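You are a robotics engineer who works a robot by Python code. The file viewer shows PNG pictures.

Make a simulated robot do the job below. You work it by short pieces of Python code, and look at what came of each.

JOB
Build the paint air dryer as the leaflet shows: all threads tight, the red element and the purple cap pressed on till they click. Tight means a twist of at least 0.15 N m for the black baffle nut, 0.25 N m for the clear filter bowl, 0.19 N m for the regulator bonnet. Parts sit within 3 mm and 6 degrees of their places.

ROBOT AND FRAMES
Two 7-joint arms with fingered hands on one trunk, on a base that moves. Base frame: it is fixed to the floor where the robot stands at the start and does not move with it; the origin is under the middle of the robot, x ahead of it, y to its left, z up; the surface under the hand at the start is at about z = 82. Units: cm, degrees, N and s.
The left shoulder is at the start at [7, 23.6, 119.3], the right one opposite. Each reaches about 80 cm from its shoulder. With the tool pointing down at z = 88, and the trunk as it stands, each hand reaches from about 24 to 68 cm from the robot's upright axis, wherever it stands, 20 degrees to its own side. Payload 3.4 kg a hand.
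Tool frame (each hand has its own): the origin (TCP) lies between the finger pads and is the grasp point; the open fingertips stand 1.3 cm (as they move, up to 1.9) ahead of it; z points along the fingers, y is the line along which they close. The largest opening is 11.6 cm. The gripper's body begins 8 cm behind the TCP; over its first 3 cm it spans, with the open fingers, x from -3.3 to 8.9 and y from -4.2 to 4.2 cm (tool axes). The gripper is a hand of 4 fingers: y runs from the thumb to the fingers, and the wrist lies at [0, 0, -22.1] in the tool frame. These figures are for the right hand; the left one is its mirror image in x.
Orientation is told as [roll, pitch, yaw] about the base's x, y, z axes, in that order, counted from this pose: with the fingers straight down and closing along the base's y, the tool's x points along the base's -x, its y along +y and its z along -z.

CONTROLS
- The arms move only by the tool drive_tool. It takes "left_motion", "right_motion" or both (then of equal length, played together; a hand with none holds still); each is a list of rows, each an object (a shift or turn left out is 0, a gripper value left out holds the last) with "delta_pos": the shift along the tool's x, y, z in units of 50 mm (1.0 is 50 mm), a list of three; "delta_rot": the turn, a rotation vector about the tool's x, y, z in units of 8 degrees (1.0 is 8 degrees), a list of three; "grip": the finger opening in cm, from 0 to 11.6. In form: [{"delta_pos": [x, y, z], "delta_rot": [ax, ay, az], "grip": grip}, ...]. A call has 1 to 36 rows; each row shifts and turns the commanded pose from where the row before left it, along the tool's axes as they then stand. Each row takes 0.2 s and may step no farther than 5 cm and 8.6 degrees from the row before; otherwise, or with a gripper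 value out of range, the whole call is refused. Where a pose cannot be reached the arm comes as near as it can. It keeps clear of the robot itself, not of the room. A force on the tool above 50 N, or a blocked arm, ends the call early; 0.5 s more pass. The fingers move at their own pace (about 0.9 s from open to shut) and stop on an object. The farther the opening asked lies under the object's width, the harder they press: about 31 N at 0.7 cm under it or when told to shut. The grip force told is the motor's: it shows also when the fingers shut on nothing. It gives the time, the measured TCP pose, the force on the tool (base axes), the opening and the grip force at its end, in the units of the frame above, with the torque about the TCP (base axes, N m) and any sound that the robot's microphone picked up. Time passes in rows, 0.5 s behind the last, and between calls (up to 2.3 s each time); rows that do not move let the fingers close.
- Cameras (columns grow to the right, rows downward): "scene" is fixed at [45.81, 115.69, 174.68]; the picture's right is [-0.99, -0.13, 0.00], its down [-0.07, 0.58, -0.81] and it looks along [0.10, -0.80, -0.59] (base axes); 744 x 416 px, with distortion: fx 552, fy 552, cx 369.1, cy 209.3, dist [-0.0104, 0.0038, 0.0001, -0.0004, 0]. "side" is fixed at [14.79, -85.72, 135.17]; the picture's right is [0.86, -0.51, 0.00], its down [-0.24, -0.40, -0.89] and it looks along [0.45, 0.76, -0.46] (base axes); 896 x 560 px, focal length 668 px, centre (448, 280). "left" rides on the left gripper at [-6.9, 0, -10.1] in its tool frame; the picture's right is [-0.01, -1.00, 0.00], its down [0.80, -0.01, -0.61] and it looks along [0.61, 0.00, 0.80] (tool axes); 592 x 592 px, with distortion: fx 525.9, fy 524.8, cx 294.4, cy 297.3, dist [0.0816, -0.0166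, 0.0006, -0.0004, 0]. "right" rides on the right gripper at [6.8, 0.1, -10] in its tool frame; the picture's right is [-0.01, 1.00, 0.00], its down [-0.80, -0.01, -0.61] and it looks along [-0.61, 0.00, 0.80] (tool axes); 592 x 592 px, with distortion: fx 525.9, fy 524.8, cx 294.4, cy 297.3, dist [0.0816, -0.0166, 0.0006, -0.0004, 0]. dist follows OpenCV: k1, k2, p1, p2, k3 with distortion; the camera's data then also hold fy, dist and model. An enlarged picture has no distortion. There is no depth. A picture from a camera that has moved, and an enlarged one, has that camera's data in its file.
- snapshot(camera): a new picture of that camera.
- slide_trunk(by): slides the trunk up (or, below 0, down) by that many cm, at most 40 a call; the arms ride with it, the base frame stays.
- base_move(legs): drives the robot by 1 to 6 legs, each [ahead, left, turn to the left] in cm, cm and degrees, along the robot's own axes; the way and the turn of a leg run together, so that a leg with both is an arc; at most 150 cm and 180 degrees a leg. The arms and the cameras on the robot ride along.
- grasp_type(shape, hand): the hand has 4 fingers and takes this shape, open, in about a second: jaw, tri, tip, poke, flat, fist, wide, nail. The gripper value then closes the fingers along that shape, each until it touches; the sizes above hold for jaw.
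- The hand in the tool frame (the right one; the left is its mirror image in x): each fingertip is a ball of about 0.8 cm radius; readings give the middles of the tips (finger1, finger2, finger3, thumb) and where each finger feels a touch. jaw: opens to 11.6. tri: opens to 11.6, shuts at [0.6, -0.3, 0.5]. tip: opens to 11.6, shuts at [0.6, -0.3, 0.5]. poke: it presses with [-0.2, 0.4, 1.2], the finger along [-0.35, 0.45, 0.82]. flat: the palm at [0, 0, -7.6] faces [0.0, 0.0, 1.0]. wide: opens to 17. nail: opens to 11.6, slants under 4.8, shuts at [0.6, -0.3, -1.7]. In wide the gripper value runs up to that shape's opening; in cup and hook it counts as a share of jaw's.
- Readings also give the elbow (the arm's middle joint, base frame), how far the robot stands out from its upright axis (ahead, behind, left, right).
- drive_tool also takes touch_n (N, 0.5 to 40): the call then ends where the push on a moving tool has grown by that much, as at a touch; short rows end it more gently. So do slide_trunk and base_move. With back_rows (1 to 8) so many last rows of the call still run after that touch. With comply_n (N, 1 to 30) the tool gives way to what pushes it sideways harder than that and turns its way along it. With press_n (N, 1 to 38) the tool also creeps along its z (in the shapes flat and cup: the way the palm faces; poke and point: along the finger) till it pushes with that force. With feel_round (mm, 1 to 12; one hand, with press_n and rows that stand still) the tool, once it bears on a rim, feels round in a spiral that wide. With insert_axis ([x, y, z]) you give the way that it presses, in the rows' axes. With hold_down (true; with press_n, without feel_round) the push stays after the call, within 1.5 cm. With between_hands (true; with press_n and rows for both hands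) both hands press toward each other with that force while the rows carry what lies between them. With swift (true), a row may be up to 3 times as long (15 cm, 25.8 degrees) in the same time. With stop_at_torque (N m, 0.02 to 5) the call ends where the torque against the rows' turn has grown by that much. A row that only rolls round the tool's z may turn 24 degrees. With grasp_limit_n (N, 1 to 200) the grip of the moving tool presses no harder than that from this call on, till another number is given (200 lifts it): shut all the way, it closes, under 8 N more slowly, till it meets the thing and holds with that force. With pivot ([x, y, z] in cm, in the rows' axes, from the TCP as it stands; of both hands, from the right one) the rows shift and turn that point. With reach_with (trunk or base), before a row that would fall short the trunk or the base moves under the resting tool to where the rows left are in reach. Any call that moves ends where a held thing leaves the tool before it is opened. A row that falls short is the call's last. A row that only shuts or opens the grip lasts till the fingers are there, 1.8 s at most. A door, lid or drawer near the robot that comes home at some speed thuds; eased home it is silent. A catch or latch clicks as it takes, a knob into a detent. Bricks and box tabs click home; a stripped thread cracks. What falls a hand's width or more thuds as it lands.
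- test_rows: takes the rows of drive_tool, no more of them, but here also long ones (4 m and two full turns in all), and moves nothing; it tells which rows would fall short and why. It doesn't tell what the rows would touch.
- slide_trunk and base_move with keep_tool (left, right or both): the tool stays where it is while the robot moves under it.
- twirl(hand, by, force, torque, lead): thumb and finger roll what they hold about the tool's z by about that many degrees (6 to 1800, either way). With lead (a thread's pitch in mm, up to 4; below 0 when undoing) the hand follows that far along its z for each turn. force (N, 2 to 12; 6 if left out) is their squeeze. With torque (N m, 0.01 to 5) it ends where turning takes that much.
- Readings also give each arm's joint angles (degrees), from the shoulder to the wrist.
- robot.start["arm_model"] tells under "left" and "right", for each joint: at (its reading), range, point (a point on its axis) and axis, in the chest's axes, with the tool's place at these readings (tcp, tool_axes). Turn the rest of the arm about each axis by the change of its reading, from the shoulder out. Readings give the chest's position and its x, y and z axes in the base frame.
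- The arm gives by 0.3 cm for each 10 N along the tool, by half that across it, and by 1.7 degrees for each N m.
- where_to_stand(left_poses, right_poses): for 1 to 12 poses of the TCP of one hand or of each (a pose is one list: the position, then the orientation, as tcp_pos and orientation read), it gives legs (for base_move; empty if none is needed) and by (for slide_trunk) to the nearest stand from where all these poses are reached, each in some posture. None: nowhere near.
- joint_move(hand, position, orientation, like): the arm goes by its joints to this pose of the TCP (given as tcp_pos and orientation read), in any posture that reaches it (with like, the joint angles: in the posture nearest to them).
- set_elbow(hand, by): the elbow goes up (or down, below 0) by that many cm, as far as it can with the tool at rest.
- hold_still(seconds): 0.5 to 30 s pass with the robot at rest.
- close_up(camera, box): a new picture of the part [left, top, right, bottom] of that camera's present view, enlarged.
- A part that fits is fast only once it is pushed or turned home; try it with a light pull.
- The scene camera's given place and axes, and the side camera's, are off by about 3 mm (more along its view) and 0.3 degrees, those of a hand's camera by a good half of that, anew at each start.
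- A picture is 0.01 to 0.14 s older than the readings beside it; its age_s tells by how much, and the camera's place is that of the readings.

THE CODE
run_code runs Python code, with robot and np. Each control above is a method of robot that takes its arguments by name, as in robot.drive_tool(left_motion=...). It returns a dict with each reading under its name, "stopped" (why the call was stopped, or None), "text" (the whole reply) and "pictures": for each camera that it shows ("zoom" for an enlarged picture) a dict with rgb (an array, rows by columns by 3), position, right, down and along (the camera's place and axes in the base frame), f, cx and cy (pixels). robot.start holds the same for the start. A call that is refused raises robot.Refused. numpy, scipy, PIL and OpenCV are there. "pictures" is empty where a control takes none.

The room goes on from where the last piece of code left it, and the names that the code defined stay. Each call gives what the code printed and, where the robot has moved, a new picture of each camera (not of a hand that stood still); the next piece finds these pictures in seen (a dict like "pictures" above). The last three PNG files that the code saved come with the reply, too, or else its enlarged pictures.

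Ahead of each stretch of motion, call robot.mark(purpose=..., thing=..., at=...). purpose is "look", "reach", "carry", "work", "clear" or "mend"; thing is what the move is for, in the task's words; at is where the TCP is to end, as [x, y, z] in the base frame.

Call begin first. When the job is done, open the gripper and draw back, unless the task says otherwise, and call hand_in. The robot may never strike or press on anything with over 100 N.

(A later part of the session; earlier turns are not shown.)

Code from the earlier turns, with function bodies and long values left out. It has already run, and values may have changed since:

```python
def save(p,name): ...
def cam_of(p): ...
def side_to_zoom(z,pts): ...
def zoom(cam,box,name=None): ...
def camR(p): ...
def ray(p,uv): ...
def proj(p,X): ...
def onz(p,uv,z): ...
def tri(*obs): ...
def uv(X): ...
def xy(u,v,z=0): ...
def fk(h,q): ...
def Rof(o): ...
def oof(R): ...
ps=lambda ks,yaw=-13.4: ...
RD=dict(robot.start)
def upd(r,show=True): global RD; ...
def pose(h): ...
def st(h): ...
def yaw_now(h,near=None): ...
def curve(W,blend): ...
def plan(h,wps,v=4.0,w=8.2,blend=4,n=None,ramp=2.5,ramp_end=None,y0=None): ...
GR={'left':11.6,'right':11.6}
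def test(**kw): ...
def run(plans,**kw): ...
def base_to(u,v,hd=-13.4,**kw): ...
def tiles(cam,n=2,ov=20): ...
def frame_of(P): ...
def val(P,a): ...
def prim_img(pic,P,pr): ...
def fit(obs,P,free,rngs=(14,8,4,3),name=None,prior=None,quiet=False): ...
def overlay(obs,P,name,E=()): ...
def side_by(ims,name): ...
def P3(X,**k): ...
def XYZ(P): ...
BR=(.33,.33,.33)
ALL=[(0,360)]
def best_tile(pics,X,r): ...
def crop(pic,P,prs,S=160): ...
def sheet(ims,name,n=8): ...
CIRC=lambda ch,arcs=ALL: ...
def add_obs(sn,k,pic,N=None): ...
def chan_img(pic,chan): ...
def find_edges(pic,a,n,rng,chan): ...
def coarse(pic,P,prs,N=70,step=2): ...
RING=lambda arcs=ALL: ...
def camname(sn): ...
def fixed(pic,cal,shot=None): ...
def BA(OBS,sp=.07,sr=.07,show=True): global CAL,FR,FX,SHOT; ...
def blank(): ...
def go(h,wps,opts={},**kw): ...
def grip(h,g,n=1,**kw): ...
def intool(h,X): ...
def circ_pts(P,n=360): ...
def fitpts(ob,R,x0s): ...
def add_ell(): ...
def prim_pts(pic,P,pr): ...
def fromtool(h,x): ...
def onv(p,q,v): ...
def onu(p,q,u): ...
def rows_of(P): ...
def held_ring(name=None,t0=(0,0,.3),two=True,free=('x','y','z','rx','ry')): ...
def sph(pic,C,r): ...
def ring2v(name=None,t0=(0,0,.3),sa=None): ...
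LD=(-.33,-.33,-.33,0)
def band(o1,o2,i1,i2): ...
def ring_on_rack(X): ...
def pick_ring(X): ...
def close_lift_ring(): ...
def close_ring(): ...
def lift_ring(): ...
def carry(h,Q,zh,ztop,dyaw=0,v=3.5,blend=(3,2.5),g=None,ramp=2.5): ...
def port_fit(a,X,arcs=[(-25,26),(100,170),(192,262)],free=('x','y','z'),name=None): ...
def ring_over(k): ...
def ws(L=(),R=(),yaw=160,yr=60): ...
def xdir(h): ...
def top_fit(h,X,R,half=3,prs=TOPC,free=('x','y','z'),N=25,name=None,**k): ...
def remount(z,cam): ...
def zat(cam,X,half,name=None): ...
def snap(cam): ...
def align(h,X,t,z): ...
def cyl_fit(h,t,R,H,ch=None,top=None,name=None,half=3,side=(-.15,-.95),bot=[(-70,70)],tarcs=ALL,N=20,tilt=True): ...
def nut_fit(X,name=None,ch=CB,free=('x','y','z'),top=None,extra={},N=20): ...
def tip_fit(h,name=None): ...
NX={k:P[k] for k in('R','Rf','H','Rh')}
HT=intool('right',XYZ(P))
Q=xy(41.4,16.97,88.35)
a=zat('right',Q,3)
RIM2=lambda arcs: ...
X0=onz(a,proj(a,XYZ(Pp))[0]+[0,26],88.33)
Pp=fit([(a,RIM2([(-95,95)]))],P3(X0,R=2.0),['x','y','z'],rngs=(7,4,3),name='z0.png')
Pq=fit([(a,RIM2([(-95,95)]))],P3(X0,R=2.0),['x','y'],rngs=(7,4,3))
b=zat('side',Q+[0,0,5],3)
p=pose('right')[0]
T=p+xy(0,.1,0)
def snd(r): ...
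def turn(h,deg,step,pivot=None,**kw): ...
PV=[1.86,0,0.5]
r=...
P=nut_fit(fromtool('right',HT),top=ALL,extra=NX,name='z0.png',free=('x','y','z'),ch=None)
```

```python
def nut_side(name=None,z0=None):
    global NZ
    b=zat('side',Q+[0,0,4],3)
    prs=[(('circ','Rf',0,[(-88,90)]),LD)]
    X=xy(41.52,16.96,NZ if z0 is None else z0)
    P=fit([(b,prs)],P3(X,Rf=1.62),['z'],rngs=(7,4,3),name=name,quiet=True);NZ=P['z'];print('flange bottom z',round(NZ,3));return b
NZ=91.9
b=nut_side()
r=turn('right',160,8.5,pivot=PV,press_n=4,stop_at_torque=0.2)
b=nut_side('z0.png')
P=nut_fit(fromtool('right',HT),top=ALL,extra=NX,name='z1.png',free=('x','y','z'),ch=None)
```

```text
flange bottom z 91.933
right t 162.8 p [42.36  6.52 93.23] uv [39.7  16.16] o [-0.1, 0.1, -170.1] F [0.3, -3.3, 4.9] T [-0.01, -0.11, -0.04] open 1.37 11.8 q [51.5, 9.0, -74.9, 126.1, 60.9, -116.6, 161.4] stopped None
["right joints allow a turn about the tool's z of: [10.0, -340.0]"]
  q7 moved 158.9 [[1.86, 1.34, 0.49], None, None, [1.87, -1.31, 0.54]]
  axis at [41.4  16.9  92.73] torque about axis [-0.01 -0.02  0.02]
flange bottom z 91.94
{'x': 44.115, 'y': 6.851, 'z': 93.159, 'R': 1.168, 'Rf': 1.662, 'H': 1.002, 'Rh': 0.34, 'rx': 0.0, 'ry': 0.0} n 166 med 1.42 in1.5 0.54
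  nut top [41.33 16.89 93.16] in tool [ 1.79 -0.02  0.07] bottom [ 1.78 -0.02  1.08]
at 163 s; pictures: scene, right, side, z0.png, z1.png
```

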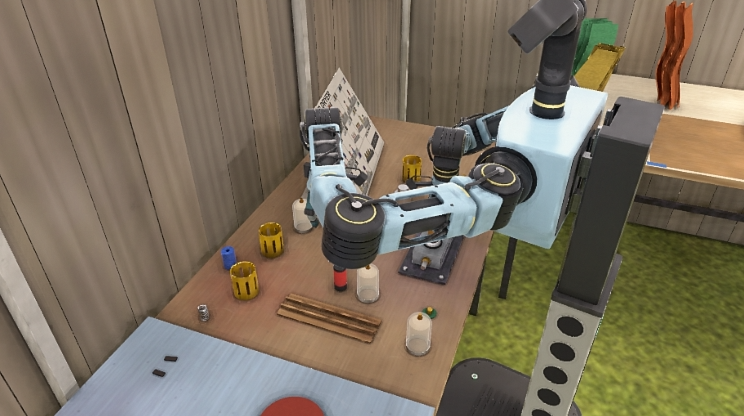

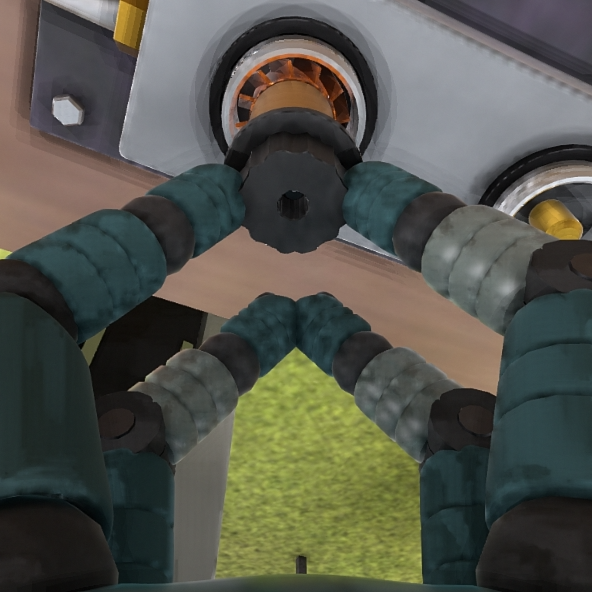

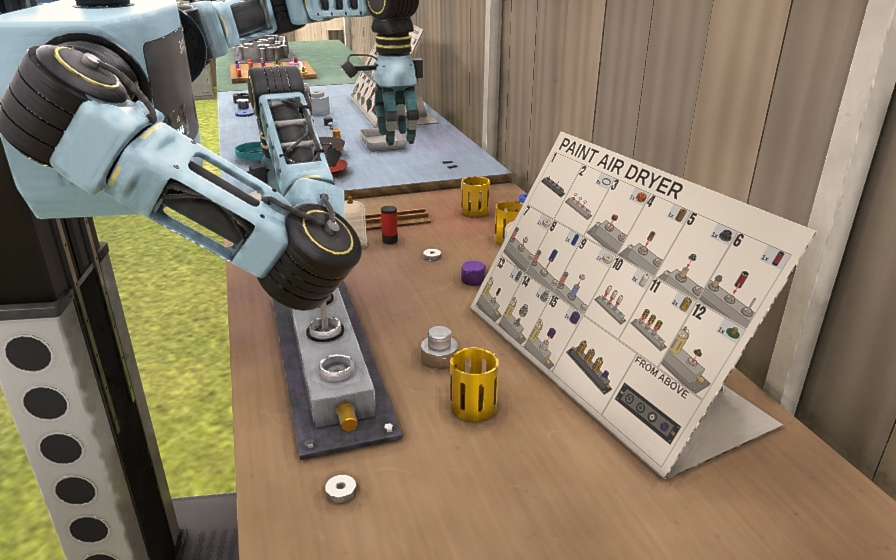

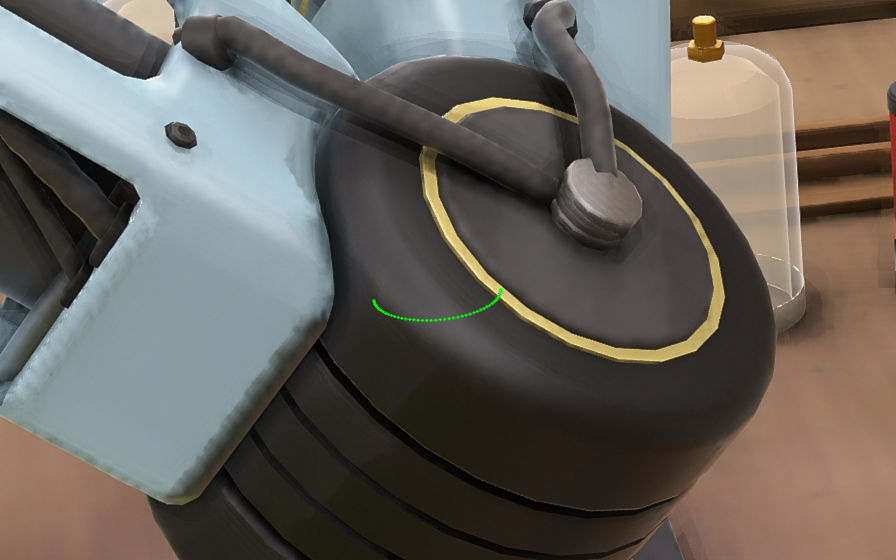

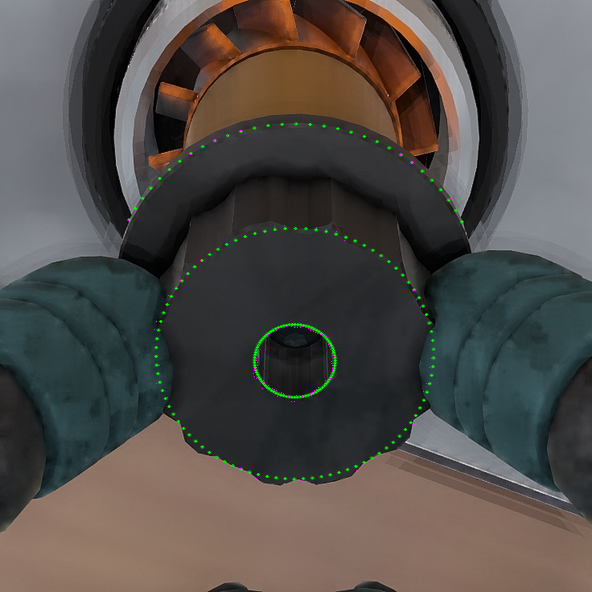

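```python
print(uv(RD['right_elbow']))
r=grip('right',3.9)
rows=[dict(delta_rot=[0,0,-a_/8]) for a_ in [8,14,20]+[22]*11+[18,12,6]]
print(sum(r_['delta_rot'][2]*8 for r_ in rows))
r=upd(robot.drive_tool(right_motion=rows,pivot=[1.82,0,0.5],swift=True));st('right');snd(r);print(uv(RD['right_elbow']))
P=nut_fit(fromtool('right',[1.82,0,.1]),top=ALL,extra=NX,name='z1.png',free=('x','y','z'),ch=None)
b=nut_side('z0.png')
```

```text
[ 38.94 -11.77 102.82]
right t 164.8 p [42.38  6.56 93.19] uv [39.71 16.2 ] o [-0.1, 0.0, -170.1] F [0.0, 1.0, -0.7] T [-0.02, 0.02, 0.0] open 3.93 0.1 q [51.7, 9.1, -75.0, 126.0, 61.1, -116.4, 161.5] stopped None
  tips [[1.88, 2.9, 0.45], [-1.91, 2.69, 0.51], [-1.79, -2.57, 0.5], [1.79, -2.82, 0.43]]
-320.0
right t 168.9 p [42.54  7.83 93.15] uv [39.57 17.48] o [0.0, -0.1, 150.5] F [-0.5, -0.4, 1.0] T [0.0, 0.0, 0.01] open 3.9 0.0 q [86.7, 8.7, -96.5, 123.8, 83.4, -86.1, -148.3] stopped None
["right joints allow a turn about the tool's z of: [330.0, -20.0]"]
[ 44.26 -12.59 117.78]
{'x': 44.165, 'y': 6.921, 'z': 93.296, 'R': 1.168, 'Rf': 1.662, 'H': 1.002, 'Rh': 0.34, 'rx': 0.0, 'ry': 0.0} n 170 med 1.12 in1.5 0.62
  nut top [41.36 16.97 93.3 ] in tool [ 1.86 -0.01 -0.15] bottom [ 1.86 -0.01  0.85]
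flange bottom z 91.886
at 169 s; pictures: scene, right, side, z1.png, z0.png
```

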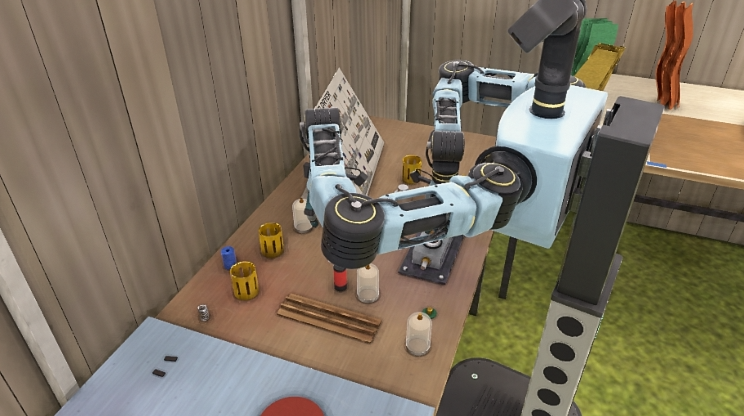

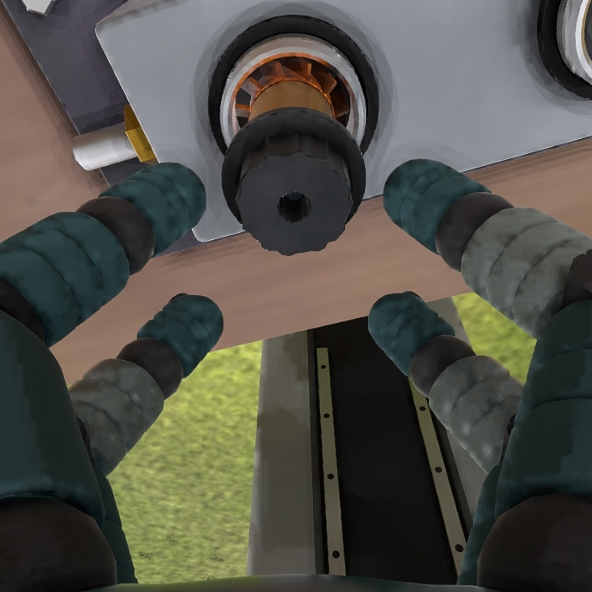

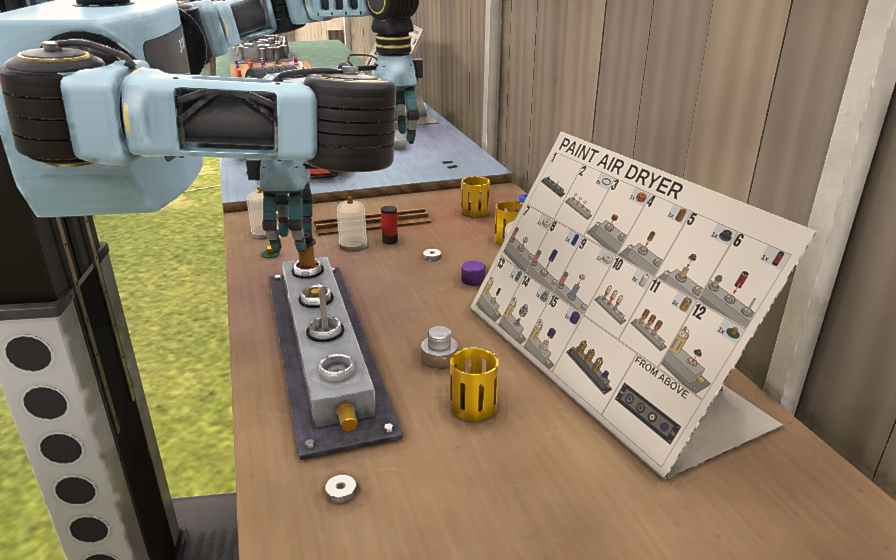

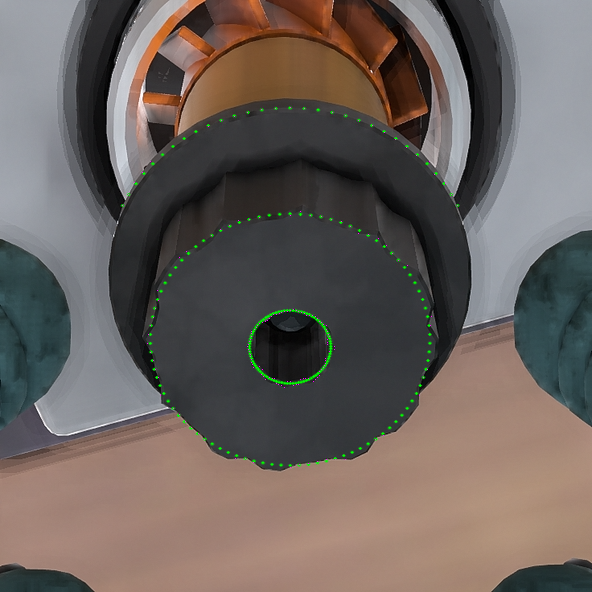

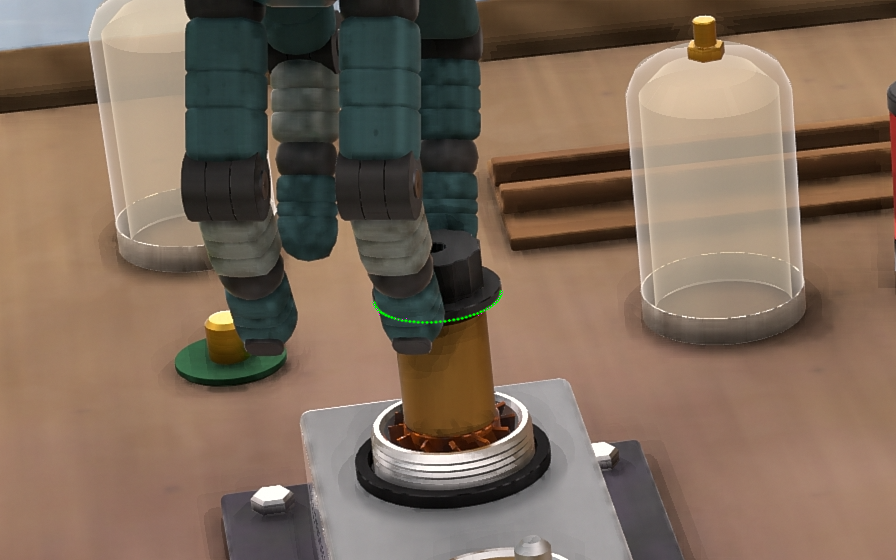

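```python
def prof(deg,step):
    n=int(np.ceil(abs(deg)/step+1.5));w=np.minimum(1,np.minimum(np.arange(1,n+1),np.arange(n,0,-1))/2.5);return deg*w/w.sum()
def stroke(h,deg,pivot,pitch,step=20,**kw):
    rows=[dict(delta_rot=[0,0,float(a_/8)],delta_pos=[0,0,float(a_/360*pitch/5)]) for a_ in prof(deg,step)]
    if pivot is not None: kw['pivot']=[float(x) for x in pivot]
    if step>8.5 and (pivot is not None or pitch): kw['swift']=True
    y0=RD[h+'_joint angles'][6]
    r=upd(robot.drive_tool(**{h+'_motion':rows},**kw))
    pv=np.zeros(3) if pivot is None else np.array(pivot,float)
    F=np.array(RD[h+'_force']);d=pose(h)[1]@pv/100
    print(' stroke',deg,'t',RD['clock'],'dq7',round(RD[h+'_joint angles'][6]-y0,1),'q7',RD[h+'_joint angles'][6],'axis',uv(fromtool(h,pv)),'F',F,'Tax',(np.array(RD[h+'_wrist_torque'])-np.cross(d,F)).round(3),'elbow z',RD[h+'_elbow'][2],r['stopped'],[l for l in r['text'].split('\n') if 'sound' in l or 'heard' in l])
    return r
def nut_regrip(lim=10):
    P=nut_fit(fromtool('right',[1.84,0,0]),top=ALL,extra=NX,ch=None);t=intool('right',XYZ(P))
    d=np.array([t[0]-1.85,t[1],t[2]-.05]);d[np.abs(d)<.06]=0
    r=upd(robot.drive_tool(right_motion=[dict(delta_pos=[float(x) for x in d/5],grip=2.8),dict(delta_pos=[0,0,0],grip=0),dict(delta_pos=[0,0,0])],grasp_limit_n=lim));GR['right']=0
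    print(' grip',RD['right_gripper_force'],RD['right_force'],r.get('right_touch'))
nut_regrip()
r=stroke('right',295,[1.84,0,.5],.1,stop_at_torque=.2)
if not r['stopped']:
    r=grip('right',3.6)
    r=stroke('right',-295,[1.84,0,.5],0,step=23)
b=nut_side('z0.png')
```

```text
{'x': 44.167, 'y': 6.923, 'z': 93.296, 'R': 1.168, 'Rf': 1.662, 'H': 1.002, 'Rh': 0.34, 'rx': 0.0, 'ry': 0.0} n 167 med 1.34 in1.5 0.56
  nut top [41.36 16.97 93.3 ] in tool [ 1.86 -0.01 -0.15] bottom [ 1.86 -0.01  0.85]
 grip 6.6 [-0.5, -0.4, 0.3] [None, None, None, [1.94, -1.36, 0.74]]
 stroke 295 t 174.6 dq7 290.6 q7 142.3 axis [41.3  16.92 92.74] F [ 0.8 -2.2  3.1] Tax [-0.07  0.01  0.04] elbow z 110.86 None []
right t 175.7 p [42.56  5.86 93.26] uv [40.04 15.56] o [0.0, 0.1, -144.7] F [-0.3, -0.5, -0.3] T [0.0, 0.0, 0.0] open 3.66 0.0 q [71.6, 13.7, -86.3, 126.4, 74.9, -99.7, 142.1] stopped None
  tips [[1.89, 2.7, 0.48], [-1.92, 2.57, 0.36], [-1.86, -2.5, 0.32], [1.94, -2.55, 0.35]]
 stroke -295 t 179.4 dq7 -290.2 q7 -148.1 axis [41.22 16.96 92.81] F [ 1.1 -0.2  1. ] Tax [ 0.02  0.05 -0.01] elbow z 117.75 None []
flange bottom z 91.806
at 179 s; pictures: scene, side, z0.png
```

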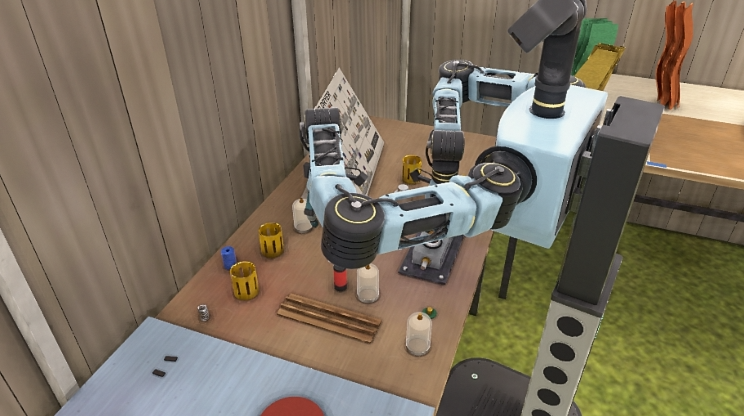

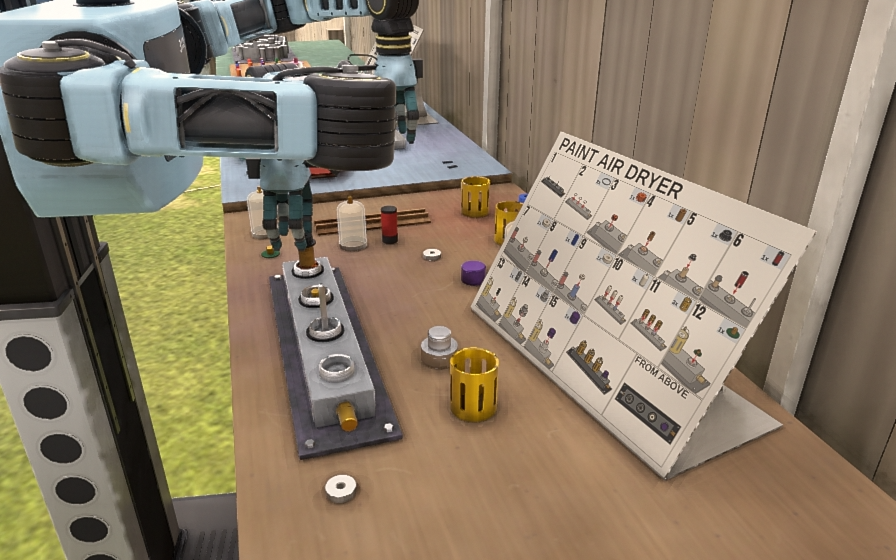

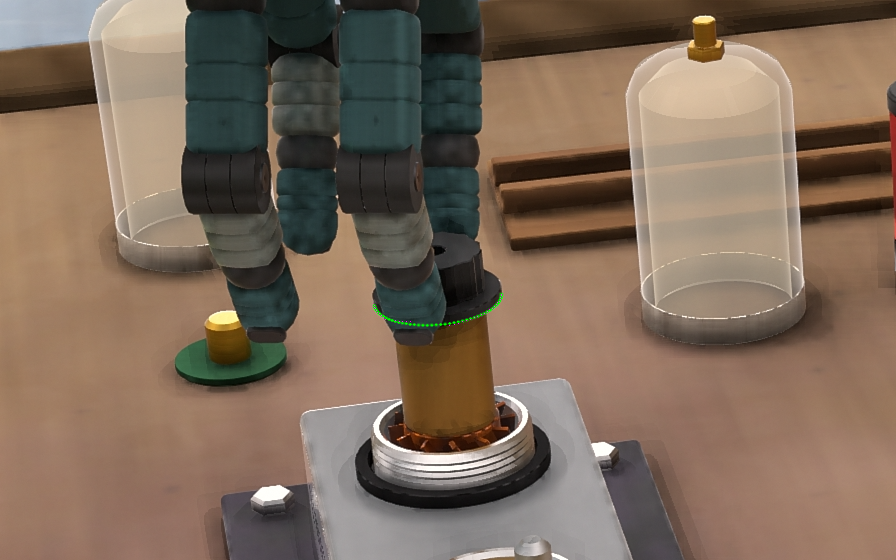

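```python
def nut_cycle():
    z0=NZ;nut_regrip()
    r=stroke('right',295,[1.84,0,.5],.1,stop_at_torque=.2)
    if r['stopped']: return False
    upd(robot.drive_tool(right_motion=[dict(delta_pos=[0,0,0],grip=3.6)]));GR['right']=3.6
    r=stroke('right',-295,[1.84,0,.5],0,step=23)
    nut_side('z0.png');return z0-NZ>.055
for i in range(4):
    if not nut_cycle(): break
```

```text
{'x': 44.052, 'y': 6.867, 'z': 93.305, 'R': 1.168, 'Rf': 1.662, 'H': 1.002, 'Rh': 0.34, 'rx': 0.0, 'ry': 0.0} n 172 med 1.12 in1.5 0.58
  nut top [41.26 16.89 93.31] in tool [1.9  0.05 0.01] bottom [1.9  0.05 1.01]
 grip 0.1 [0.5, 0.7, 0.4] None
 stroke 295 t 185.2 dq7 290.3 q7 142.4 axis [41.46 17.03 92.52] F [ 1.2 -2.3  3.8] Tax [-0.02  0.    0.05] elbow z 110.78 None []
 stroke -295 t 190.8 dq7 -290.4 q7 -147.8 axis [41.18 17.01 92.56] F [-0.5 -0.2 -0.3] Tax [ 0.01  0.01 -0.01] elbow z 117.7 None []
flange bottom z 91.722
{'x': 44.039, 'y': 6.978, 'z': 93.057, 'R': 1.168, 'Rf': 1.662, 'H': 1.002, 'Rh': 0.34, 'rx': 0.0, 'ry': 0.0} n 177 med 1.2 in1.5 0.62
  nut top [41.22 16.99 93.06] in tool [1.89 0.   0.01] bottom [ 1.89 -0.    1.01]
 grip 1.4 [-0.2, -0.1, 1.2] [None, None, None, [1.82, -1.64, 1.06]]
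 stroke 295 t 197.0 dq7 289.6 q7 141.9 axis [41.23 16.99 92.52] F [-0.1 -2.2  1.4] Tax [ 0.02 -0.02  0.02] elbow z 110.49 None []
 stroke -295 t 201.9 dq7 -289.8 q7 -148.0 axis [41.4  16.96 92.59] F [0.4 0.3 0.7] Tax [-0.01  0.    0.02] elbow z 117.68 None []
flange bottom z 91.64
{'x': 44.361, 'y': 6.858, 'z': 93.468, 'R': 1.168, 'Rf': 1.662, 'H': 1.002, 'Rh': 0.34, 'rx': 0.0, 'ry': 0.0} n 159 med 0.86 in1.5 0.72
  nut top [41.56 16.95 93.47] in tool [ 2.   -0.04 -0.38] bottom [ 2.   -0.04  0.62]
 grip 10.3 [0.4, 0.0, 0.6] [[1.8, 1.1, 0.46], None, None, [1.86, -1.3, 0.5]]
 stroke 295 t 207.8 dq7 290.6 q7 142.7 axis [41.46 16.87 92.68] F [ 0.8 -1.4  0.9] Tax [-0.   -0.03  0.09] elbow z 111.49 None []
 stroke -295 t 212.6 dq7 -291.0 q7 -148.3 axis [41.47 16.95 92.82] F [0.1 0.8 0.5] Tax [-0.01  0.03 -0.  ] elbow z 118.3 None []
flange bottom z 91.568
{'x': 44.272, 'y': 6.886, 'z': 93.418, 'R': 1.168, 'Rf': 1.662, 'H': 1.002, 'Rh': 0.34, 'rx': 0.0, 'ry': 0.0} n 165 med 1.08 in1.5 0.57
  nut top [41.47 16.96 93.42] in tool [ 1.84 -0.   -0.1 ] bottom [ 1.84 -0.01  0.9 ]
 grip 6.7 [-0.1, -0.4, -0.5] None
 stroke 295 t 218.3 dq7 290.8 q7 142.6 axis [41.43 16.99 92.8 ] F [-0.5 -1.1 -0.1] Tax [-0.02 -0.    0.06] elbow z 111.88 None []
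 stroke -295 t 223.2 dq7 -290.5 q7 -147.9 axis [41.3  16.99 92.76] F [-0.2 -0.2  0.1] Tax [0.03 0.04 0.01] elbow z 118.21 None []
flange bottom z 91.568
at 223 s; pictures: scene, side, z0.png
```

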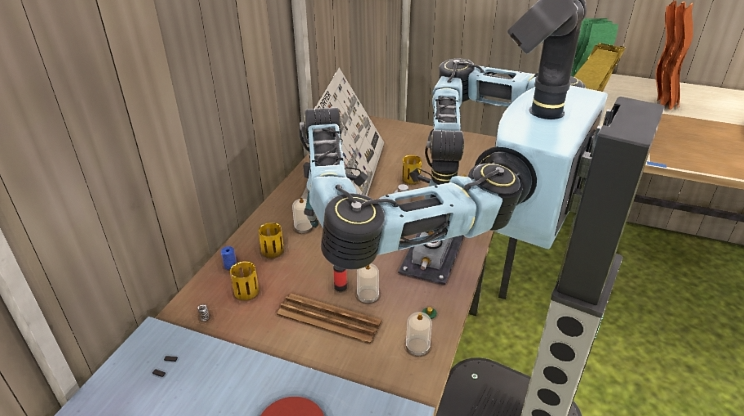

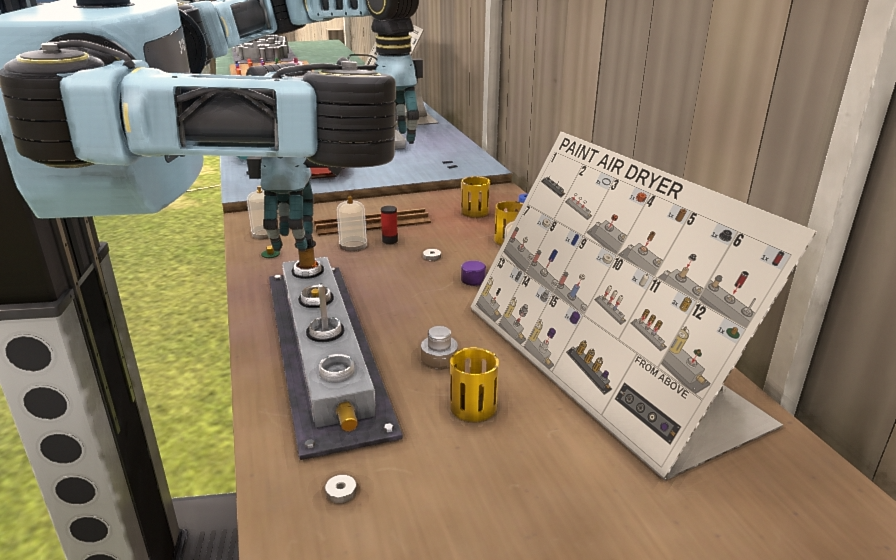

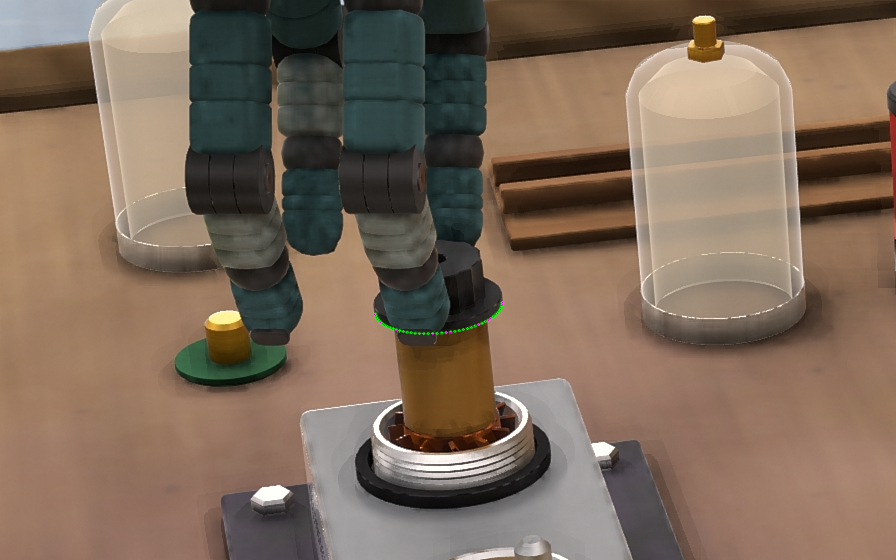

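```python
import inspect
print(st('right')); print(st('left'))
print(RD.keys())
```

```text
right t 223.2 p [42.52  7.88 93.26] uv [39.54 17.52] o [0.1, -0.1, 149.8] F [-0.2, -0.2, 0.1] T [0.03, 0.04, 0.0] open 3.71 0.1 q [87.9, 8.6, -96.6, 123.6, 84.4, -85.5, -147.9] stopped None
None
left t 223.2 p [ 67.31  20.4  103.01] uv [60.75 35.44] o [0.2, -0.2, 166.2] F [-0.8, 1.1, -0.1] T [0.01, 0.03, 0.0] open 4.62 0.0 q [100.4, 65.0, -91.0, 116.8, 97.9, -95.4, -28.2] stopped None
None
dict_keys(['stopped', 'text', 'clock', 'left_tcp_pos', 'left_orientation', 'left_force', 'left_wrist_torque', 'left_opening', 'left_gripper_force', 'left_shape', 'left_fingertips', 'left_joint angles', 'left_elbow', 'right_tcp_pos', 'right_orientation', 'right_force', 'right_wrist_torque', 'right_opening', 'right_gripper_force', 'right_shape', 'right_fingertips', 'right_joint angles', 'right_elbow', 'trunk travel left (down, up)', 'robot x, y, heading', 'stands out', 'chest position', 'chest axes', 'pictures', 'arm_model', "left joints allow a turn about the tool's z of", "right joints allow a turn about the tool's z of", 'left_mean force', 'left_touch', 'right_mean force', 'stopped in row 5 (left hand)', 'stopped in row 13 (left hand)', 'stopped in row 12 (left hand)', 'right_touch', 'stopped in row 10 (right hand)'])
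at 223 s; pictures: none, as the robot has not moved
```

```python
a=zat('side',Q+[0,0,4.5],3.5);b=zat('right',xy(41.5,16.96,92.5),3.0);c=zat('scene',Q+[0,0,4.5],3.5)
side_by([a['rgb'],b['rgb']],'z0.png')
save(c,'z1.png')
print(RD['right_fingertips'], Q)
```

```text
[[1.94, 2.65, 0.37], [-1.93, 2.59, 0.49], [-1.88, -2.57, 0.52], [1.76, -2.62, 0.39]] [44.21  6.91 88.35]
at 223 s; pictures: z0.png, z1.png
```

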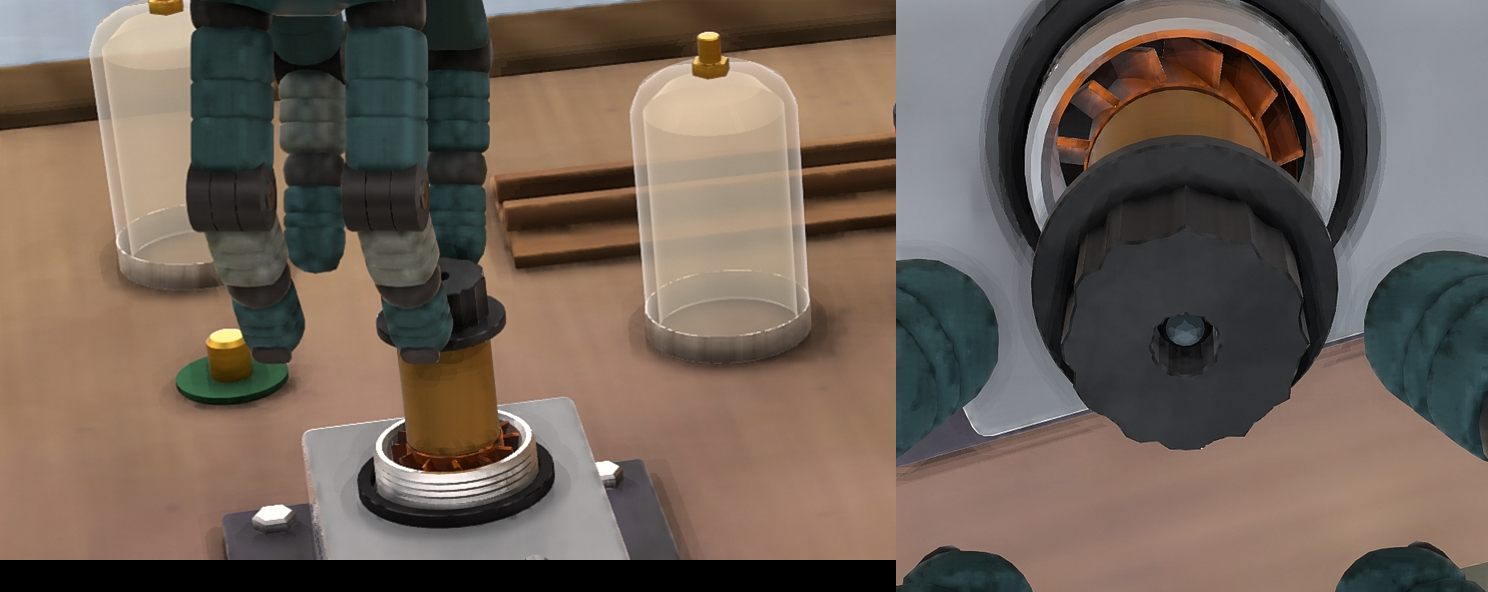

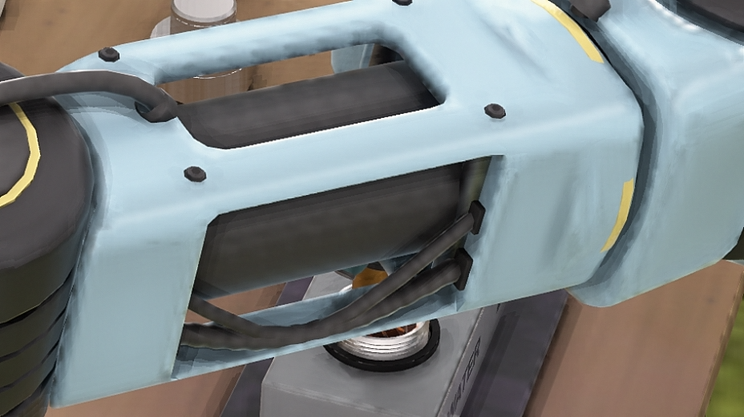

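```python
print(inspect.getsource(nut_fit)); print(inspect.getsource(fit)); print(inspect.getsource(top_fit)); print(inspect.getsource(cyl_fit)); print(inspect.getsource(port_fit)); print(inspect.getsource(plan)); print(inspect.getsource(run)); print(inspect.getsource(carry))
print(intool('right',np.r_[Q[:2],92.9]))
```

```text
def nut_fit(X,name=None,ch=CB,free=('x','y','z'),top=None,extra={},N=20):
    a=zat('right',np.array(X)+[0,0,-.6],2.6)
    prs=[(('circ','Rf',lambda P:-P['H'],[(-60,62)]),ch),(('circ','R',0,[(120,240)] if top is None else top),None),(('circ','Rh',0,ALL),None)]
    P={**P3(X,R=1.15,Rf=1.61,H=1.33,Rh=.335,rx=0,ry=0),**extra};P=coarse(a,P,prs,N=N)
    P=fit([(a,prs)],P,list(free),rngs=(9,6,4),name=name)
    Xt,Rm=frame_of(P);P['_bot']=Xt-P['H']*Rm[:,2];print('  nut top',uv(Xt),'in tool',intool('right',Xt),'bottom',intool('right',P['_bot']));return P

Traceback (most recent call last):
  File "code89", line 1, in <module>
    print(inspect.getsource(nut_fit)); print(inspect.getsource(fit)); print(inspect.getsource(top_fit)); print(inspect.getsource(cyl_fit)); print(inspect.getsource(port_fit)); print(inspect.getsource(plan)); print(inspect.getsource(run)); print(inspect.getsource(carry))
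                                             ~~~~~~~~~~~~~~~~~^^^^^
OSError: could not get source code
at 223 s; pictures: none, as the robot has not moved
```

```python
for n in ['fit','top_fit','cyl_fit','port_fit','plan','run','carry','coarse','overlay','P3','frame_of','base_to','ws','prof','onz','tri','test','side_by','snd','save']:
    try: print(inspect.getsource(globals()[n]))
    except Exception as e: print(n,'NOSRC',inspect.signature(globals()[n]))
print(intool('right',np.r_[Q[:2],92.9]),NX,ALL)
```

```text
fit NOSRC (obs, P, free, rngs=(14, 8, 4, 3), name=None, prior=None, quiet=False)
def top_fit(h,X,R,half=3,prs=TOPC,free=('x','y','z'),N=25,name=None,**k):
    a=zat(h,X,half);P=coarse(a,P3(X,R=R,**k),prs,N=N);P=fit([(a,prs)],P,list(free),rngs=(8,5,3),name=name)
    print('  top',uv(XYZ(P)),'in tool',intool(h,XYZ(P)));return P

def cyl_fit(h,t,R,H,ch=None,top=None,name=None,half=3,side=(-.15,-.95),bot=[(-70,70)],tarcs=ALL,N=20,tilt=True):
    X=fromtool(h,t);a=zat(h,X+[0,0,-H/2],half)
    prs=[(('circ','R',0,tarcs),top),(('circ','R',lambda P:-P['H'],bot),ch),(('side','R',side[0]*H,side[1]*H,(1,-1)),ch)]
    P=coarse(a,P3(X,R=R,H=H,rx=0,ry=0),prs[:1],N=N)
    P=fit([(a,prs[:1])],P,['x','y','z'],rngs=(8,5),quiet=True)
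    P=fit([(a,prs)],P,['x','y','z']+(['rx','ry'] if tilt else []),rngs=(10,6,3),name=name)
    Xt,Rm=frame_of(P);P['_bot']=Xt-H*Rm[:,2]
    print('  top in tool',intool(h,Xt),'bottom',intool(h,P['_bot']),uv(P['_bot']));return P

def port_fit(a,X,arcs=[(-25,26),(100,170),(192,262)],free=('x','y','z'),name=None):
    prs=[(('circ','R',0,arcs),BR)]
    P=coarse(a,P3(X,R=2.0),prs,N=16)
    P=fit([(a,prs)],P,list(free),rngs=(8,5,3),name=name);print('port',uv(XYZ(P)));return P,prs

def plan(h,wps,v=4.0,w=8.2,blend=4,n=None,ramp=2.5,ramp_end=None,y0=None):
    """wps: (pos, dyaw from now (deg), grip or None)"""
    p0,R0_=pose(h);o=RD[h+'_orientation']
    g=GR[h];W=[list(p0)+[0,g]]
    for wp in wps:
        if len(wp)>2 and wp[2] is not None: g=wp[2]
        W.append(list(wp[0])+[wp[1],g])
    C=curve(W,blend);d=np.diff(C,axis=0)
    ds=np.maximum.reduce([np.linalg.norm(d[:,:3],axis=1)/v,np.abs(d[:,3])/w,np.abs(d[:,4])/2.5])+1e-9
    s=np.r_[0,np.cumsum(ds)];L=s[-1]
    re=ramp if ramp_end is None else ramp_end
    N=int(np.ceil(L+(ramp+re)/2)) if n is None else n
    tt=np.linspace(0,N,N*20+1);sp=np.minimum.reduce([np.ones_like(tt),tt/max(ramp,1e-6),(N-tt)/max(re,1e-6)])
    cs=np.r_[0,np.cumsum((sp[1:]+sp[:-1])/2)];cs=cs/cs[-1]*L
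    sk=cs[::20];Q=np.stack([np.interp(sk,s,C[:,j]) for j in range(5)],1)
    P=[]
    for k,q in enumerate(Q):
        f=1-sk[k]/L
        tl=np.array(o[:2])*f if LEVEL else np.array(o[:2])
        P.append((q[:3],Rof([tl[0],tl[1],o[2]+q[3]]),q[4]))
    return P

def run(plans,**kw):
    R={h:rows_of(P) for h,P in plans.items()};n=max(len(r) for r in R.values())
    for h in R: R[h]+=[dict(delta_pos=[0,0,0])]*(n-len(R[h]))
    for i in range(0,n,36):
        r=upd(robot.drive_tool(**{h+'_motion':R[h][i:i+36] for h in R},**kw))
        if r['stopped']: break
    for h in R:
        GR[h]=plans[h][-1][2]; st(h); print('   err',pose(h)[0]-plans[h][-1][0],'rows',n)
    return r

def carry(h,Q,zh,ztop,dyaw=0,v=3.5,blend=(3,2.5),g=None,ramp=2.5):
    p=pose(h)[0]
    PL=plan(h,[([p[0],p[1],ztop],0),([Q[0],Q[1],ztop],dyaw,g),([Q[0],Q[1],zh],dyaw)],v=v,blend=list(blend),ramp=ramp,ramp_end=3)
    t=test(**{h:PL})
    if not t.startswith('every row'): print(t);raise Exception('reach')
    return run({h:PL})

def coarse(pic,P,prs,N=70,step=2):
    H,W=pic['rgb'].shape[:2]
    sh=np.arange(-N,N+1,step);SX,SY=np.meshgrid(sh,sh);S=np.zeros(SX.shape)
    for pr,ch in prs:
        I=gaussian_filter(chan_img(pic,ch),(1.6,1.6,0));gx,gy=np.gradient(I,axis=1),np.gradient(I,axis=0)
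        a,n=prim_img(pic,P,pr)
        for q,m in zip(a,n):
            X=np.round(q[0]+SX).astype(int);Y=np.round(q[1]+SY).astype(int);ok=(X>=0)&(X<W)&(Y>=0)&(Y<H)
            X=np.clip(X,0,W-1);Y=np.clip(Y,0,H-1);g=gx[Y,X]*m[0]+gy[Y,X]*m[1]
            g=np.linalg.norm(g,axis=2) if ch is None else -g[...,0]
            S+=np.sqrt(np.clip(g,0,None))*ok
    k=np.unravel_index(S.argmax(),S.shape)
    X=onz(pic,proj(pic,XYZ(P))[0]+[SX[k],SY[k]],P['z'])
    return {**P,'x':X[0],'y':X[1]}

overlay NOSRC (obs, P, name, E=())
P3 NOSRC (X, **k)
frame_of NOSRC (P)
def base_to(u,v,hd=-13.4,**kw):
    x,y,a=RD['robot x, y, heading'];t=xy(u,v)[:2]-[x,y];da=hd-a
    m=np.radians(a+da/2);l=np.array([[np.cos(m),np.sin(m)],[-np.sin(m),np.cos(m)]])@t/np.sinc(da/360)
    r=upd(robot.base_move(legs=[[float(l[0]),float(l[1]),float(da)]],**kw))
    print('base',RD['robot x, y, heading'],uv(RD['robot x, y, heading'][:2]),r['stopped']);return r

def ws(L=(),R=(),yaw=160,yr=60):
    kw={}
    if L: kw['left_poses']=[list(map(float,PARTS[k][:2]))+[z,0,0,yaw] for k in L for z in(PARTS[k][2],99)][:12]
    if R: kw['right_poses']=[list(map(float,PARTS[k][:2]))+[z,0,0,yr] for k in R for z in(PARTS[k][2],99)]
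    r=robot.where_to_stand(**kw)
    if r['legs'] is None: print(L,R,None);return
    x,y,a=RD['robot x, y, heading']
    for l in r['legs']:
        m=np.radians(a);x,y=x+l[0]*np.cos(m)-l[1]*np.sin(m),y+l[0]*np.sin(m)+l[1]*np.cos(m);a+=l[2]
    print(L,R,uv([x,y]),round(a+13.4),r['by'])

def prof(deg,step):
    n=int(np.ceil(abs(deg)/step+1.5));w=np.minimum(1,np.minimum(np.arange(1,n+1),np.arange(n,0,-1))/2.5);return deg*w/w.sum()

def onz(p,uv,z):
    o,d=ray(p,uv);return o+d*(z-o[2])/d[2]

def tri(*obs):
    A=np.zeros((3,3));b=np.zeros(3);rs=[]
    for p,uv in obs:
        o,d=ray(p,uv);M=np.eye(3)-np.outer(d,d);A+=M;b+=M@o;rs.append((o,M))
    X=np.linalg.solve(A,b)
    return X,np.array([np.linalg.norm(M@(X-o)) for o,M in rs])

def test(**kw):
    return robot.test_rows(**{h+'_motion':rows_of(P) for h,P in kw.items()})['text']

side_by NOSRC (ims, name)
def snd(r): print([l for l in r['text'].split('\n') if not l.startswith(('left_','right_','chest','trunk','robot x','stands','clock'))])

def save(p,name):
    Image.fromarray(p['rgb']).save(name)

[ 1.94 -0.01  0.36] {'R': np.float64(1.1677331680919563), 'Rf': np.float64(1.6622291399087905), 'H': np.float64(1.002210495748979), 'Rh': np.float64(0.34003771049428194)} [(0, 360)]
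at 223 s; pictures: none, as the robot has not moved
```

```python
robot.mark(purpose='work',thing='black baffle nut',at=[42.6,7.85,92.95])
r=upd(robot.drive_tool(right_motion=[dict(delta_pos=[.07/5,0,.31/5],grip=2.8),dict(delta_pos=[0,0,0],grip=0),dict(delta_pos=[0,0,0]),dict(delta_pos=[0,0,0])],grasp_limit_n=22));GR['right']=0
st('right');print(RD['right_fingertips'],r.get('right_touch'),r.get('right_mean force'))
a0=zat('right',xy(41.5,16.96,92.5),2.6)
r=turn('right',40,5,pivot=[1.85,0,.5],stop_at_torque=.2)
a1=zat('right',xy(41.5,16.96,92.5),2.6)
print(RD['right_fingertips'])
nut_side()
side_by([a0['rgb'],a1['rgb']],'z0.png')
```

```text
right t 225.0 p [42.76  7.87 93.  ] uv [39.77 17.57] o [0.1, -0.1, 149.8] F [1.4, 0.2, 0.4] T [0.03, -0.01, 0.05] open 1.37 21.7 q [87.7, 8.7, -97.0, 123.5, 84.0, -85.2, -148.0] stopped None
[[1.87, 1.86, 0.43], [-1.89, 0.58, 0.37], [-1.94, -0.59, 0.45], [1.83, -1.87, 0.38]] [[1.75, 1.34, 0.45], None, None, [1.69, -1.24, 0.54]] [0.42, 0.61, 0.72]
right t 227.7 p [43.23  8.38 92.89] uv [40.11 18.17] o [0.1, 0.1, 124.9] F [-1.6, 0.4, 1.3] T [0.0, -0.03, 0.15] open 1.38 21.7 q [86.4, 7.1, -97.0, 121.4, 83.0, -85.7, -123.5] stopped stopped in row 6 (right hand): the torque grew by the amount asked; the commanded pose is now the measured one
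["right joints allow a turn about the tool's z of: [300.0, -40.0]", 'stopped in row 6 (right hand): the torque grew by the amount asked; the commanded pose is now the measured one']
  q7 moved 24.5 [[1.78, 1.37, 0.43], None, None, [1.87, -1.16, 0.35]]
  axis at [41.49 16.94 92.39] torque about axis [ 0.02 -0.02  0.17]
[[1.85, 1.78, 0.34], [-1.97, 0.5, 0.48], [-1.94, -0.54, 0.4], [1.79, -1.69, 0.42]]
flange bottom z 91.553
at 228 s; pictures: scene, right, side, z0.png
```

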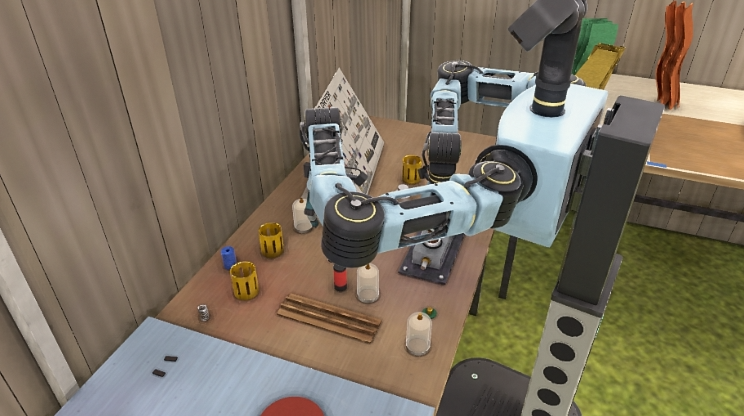

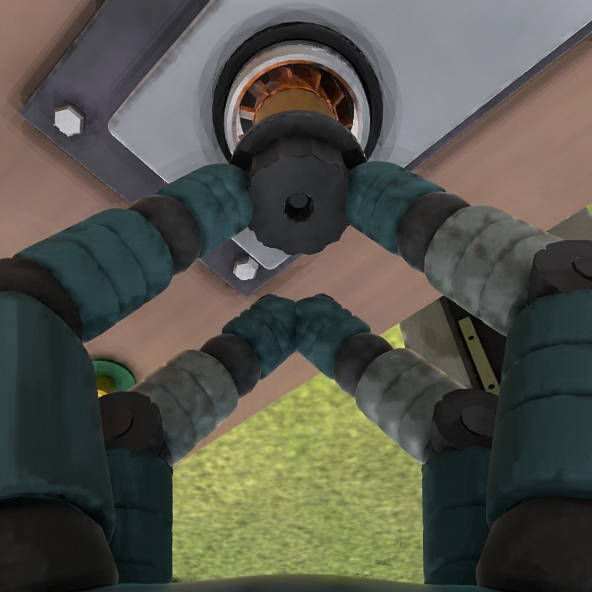

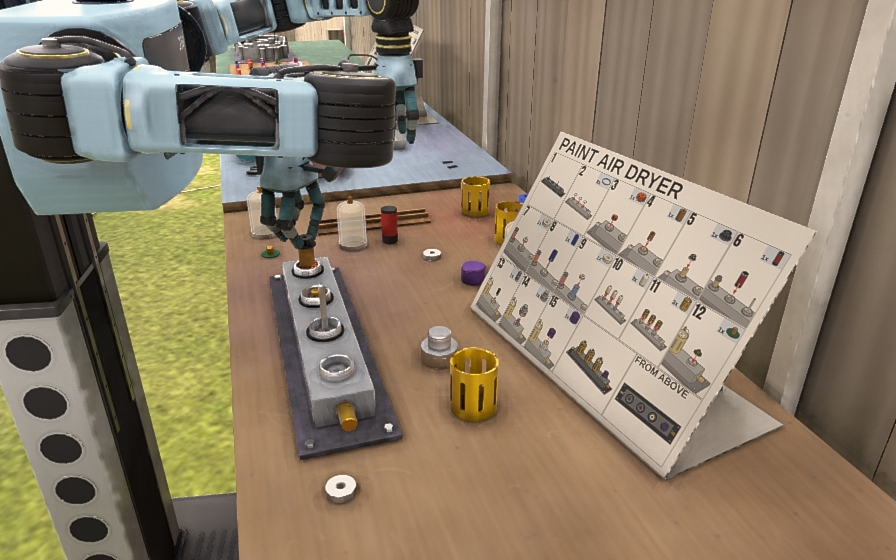

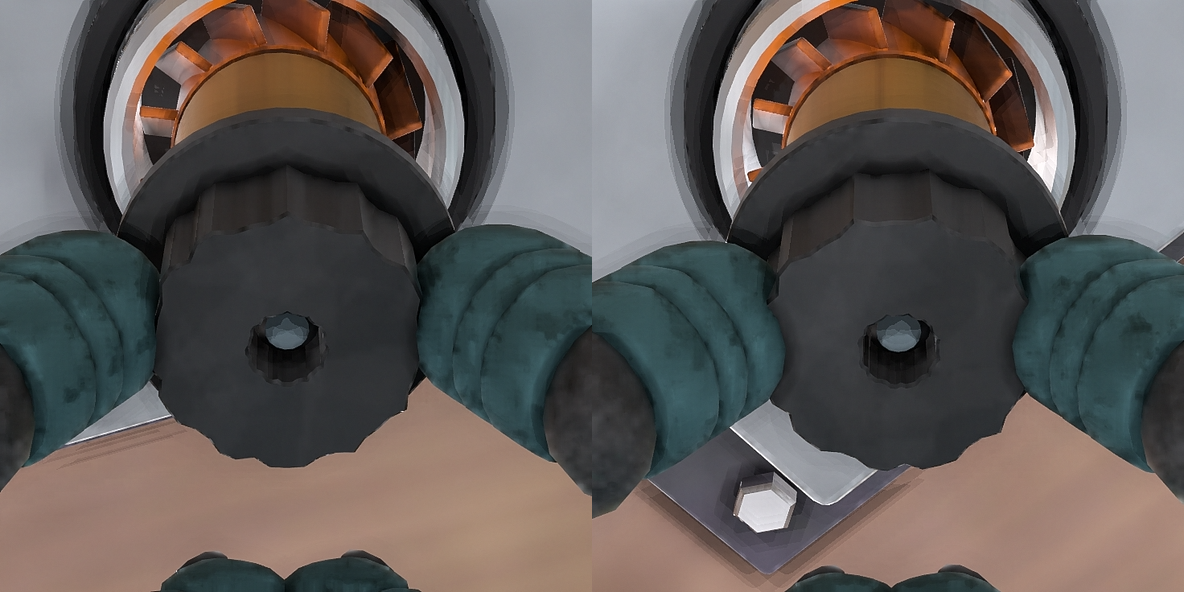

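```python
r=upd(robot.drive_tool(right_motion=[dict(delta_rot=[0,0,2/8])]*3+[dict(delta_pos=[0,0,0])]*3,pivot=[1.85,0,.5],stop_at_torque=.09))
print(r['text'])
def tax(h,pivot,F=None):
    F=np.array(RD[h+'_force']) if F is None else np.array(F);d=pose(h)[1]@np.array(pivot)/100
    return (np.array(RD[h+'_wrist_torque'])-np.cross(d,F)).round(3)
print(tax('right',[1.85,0,.5]))
a2=zat('right',xy(41.5,16.96,92.5),2.6);side_by([a1['rgb'],a2['rgb']],'z0.png')
```

```text
clock: 230.1
left_tcp_pos: [67.3, 20.39, 103.02]
left_orientation: [0.2, -0.1, 166.2]
left_force: [0.1, 0.3, 0.1]
left_mean force: [-0.02, -0.18, -0.04]
left_wrist_torque: [-0.03, -0.02, 0.0]
left_opening: 4.62
left_gripper_force: 0.1
left_shape: tri
left_fingertips: [[-1.9, 3.09, 0.4], [1.91, 3.09, 0.52], [1.87, -3.09, 0.48], [-1.77, -3.12, 0.57]]
left_joint angles: [100.0, 65.1, -91.3, 117.0, 97.5, -94.8, -28.3]
left_elbow: [56.85, 48.91, 122.47]
right_tcp_pos: [43.5, 8.49, 93.01]
right_orientation: [0.2, 0.3, 119.2]
right_force: [-1.1, -0.4, 1.5]
right_mean force: [-0.53, -0.77, 1.31]
right_wrist_torque: [-0.05, 0.02, 0.23]
right_opening: 1.38
right_gripper_force: 21.7
right_shape: jaw
right_fingertips: [[1.85, 1.78, 0.34], [-1.97, 0.5, 0.48], [-1.94, -0.54, 0.4], [1.79, -1.69, 0.42]]
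right_touch: [[1.78, 1.32, 0.36], -, -, [1.92, -1.05, 0.44]]
right_joint angles: [86.2, 6.7, -96.8, 120.9, 82.8, -86.2, -117.9]
right_elbow: [40.92, -21.55, 117.73]
right joints allow a turn about the tool's z of: [300.0, -50.0]
trunk travel left (down, up): [-70.6, 23.4]
robot x, y, heading: [18.77, 14.39, -23.8]
stands out: [47.0, 26.3, 53.8, 30.4]
chest position: [19.21, 14.11, 119.95]
chest axes: [[0.9174, -0.398, -0.0023], [0.398, 0.9174, -0.001], [0.0026, 0.0, 1.0]]
[-0.02  0.03  0.25]
at 230 s; pictures: scene, right, side, z0.png
```

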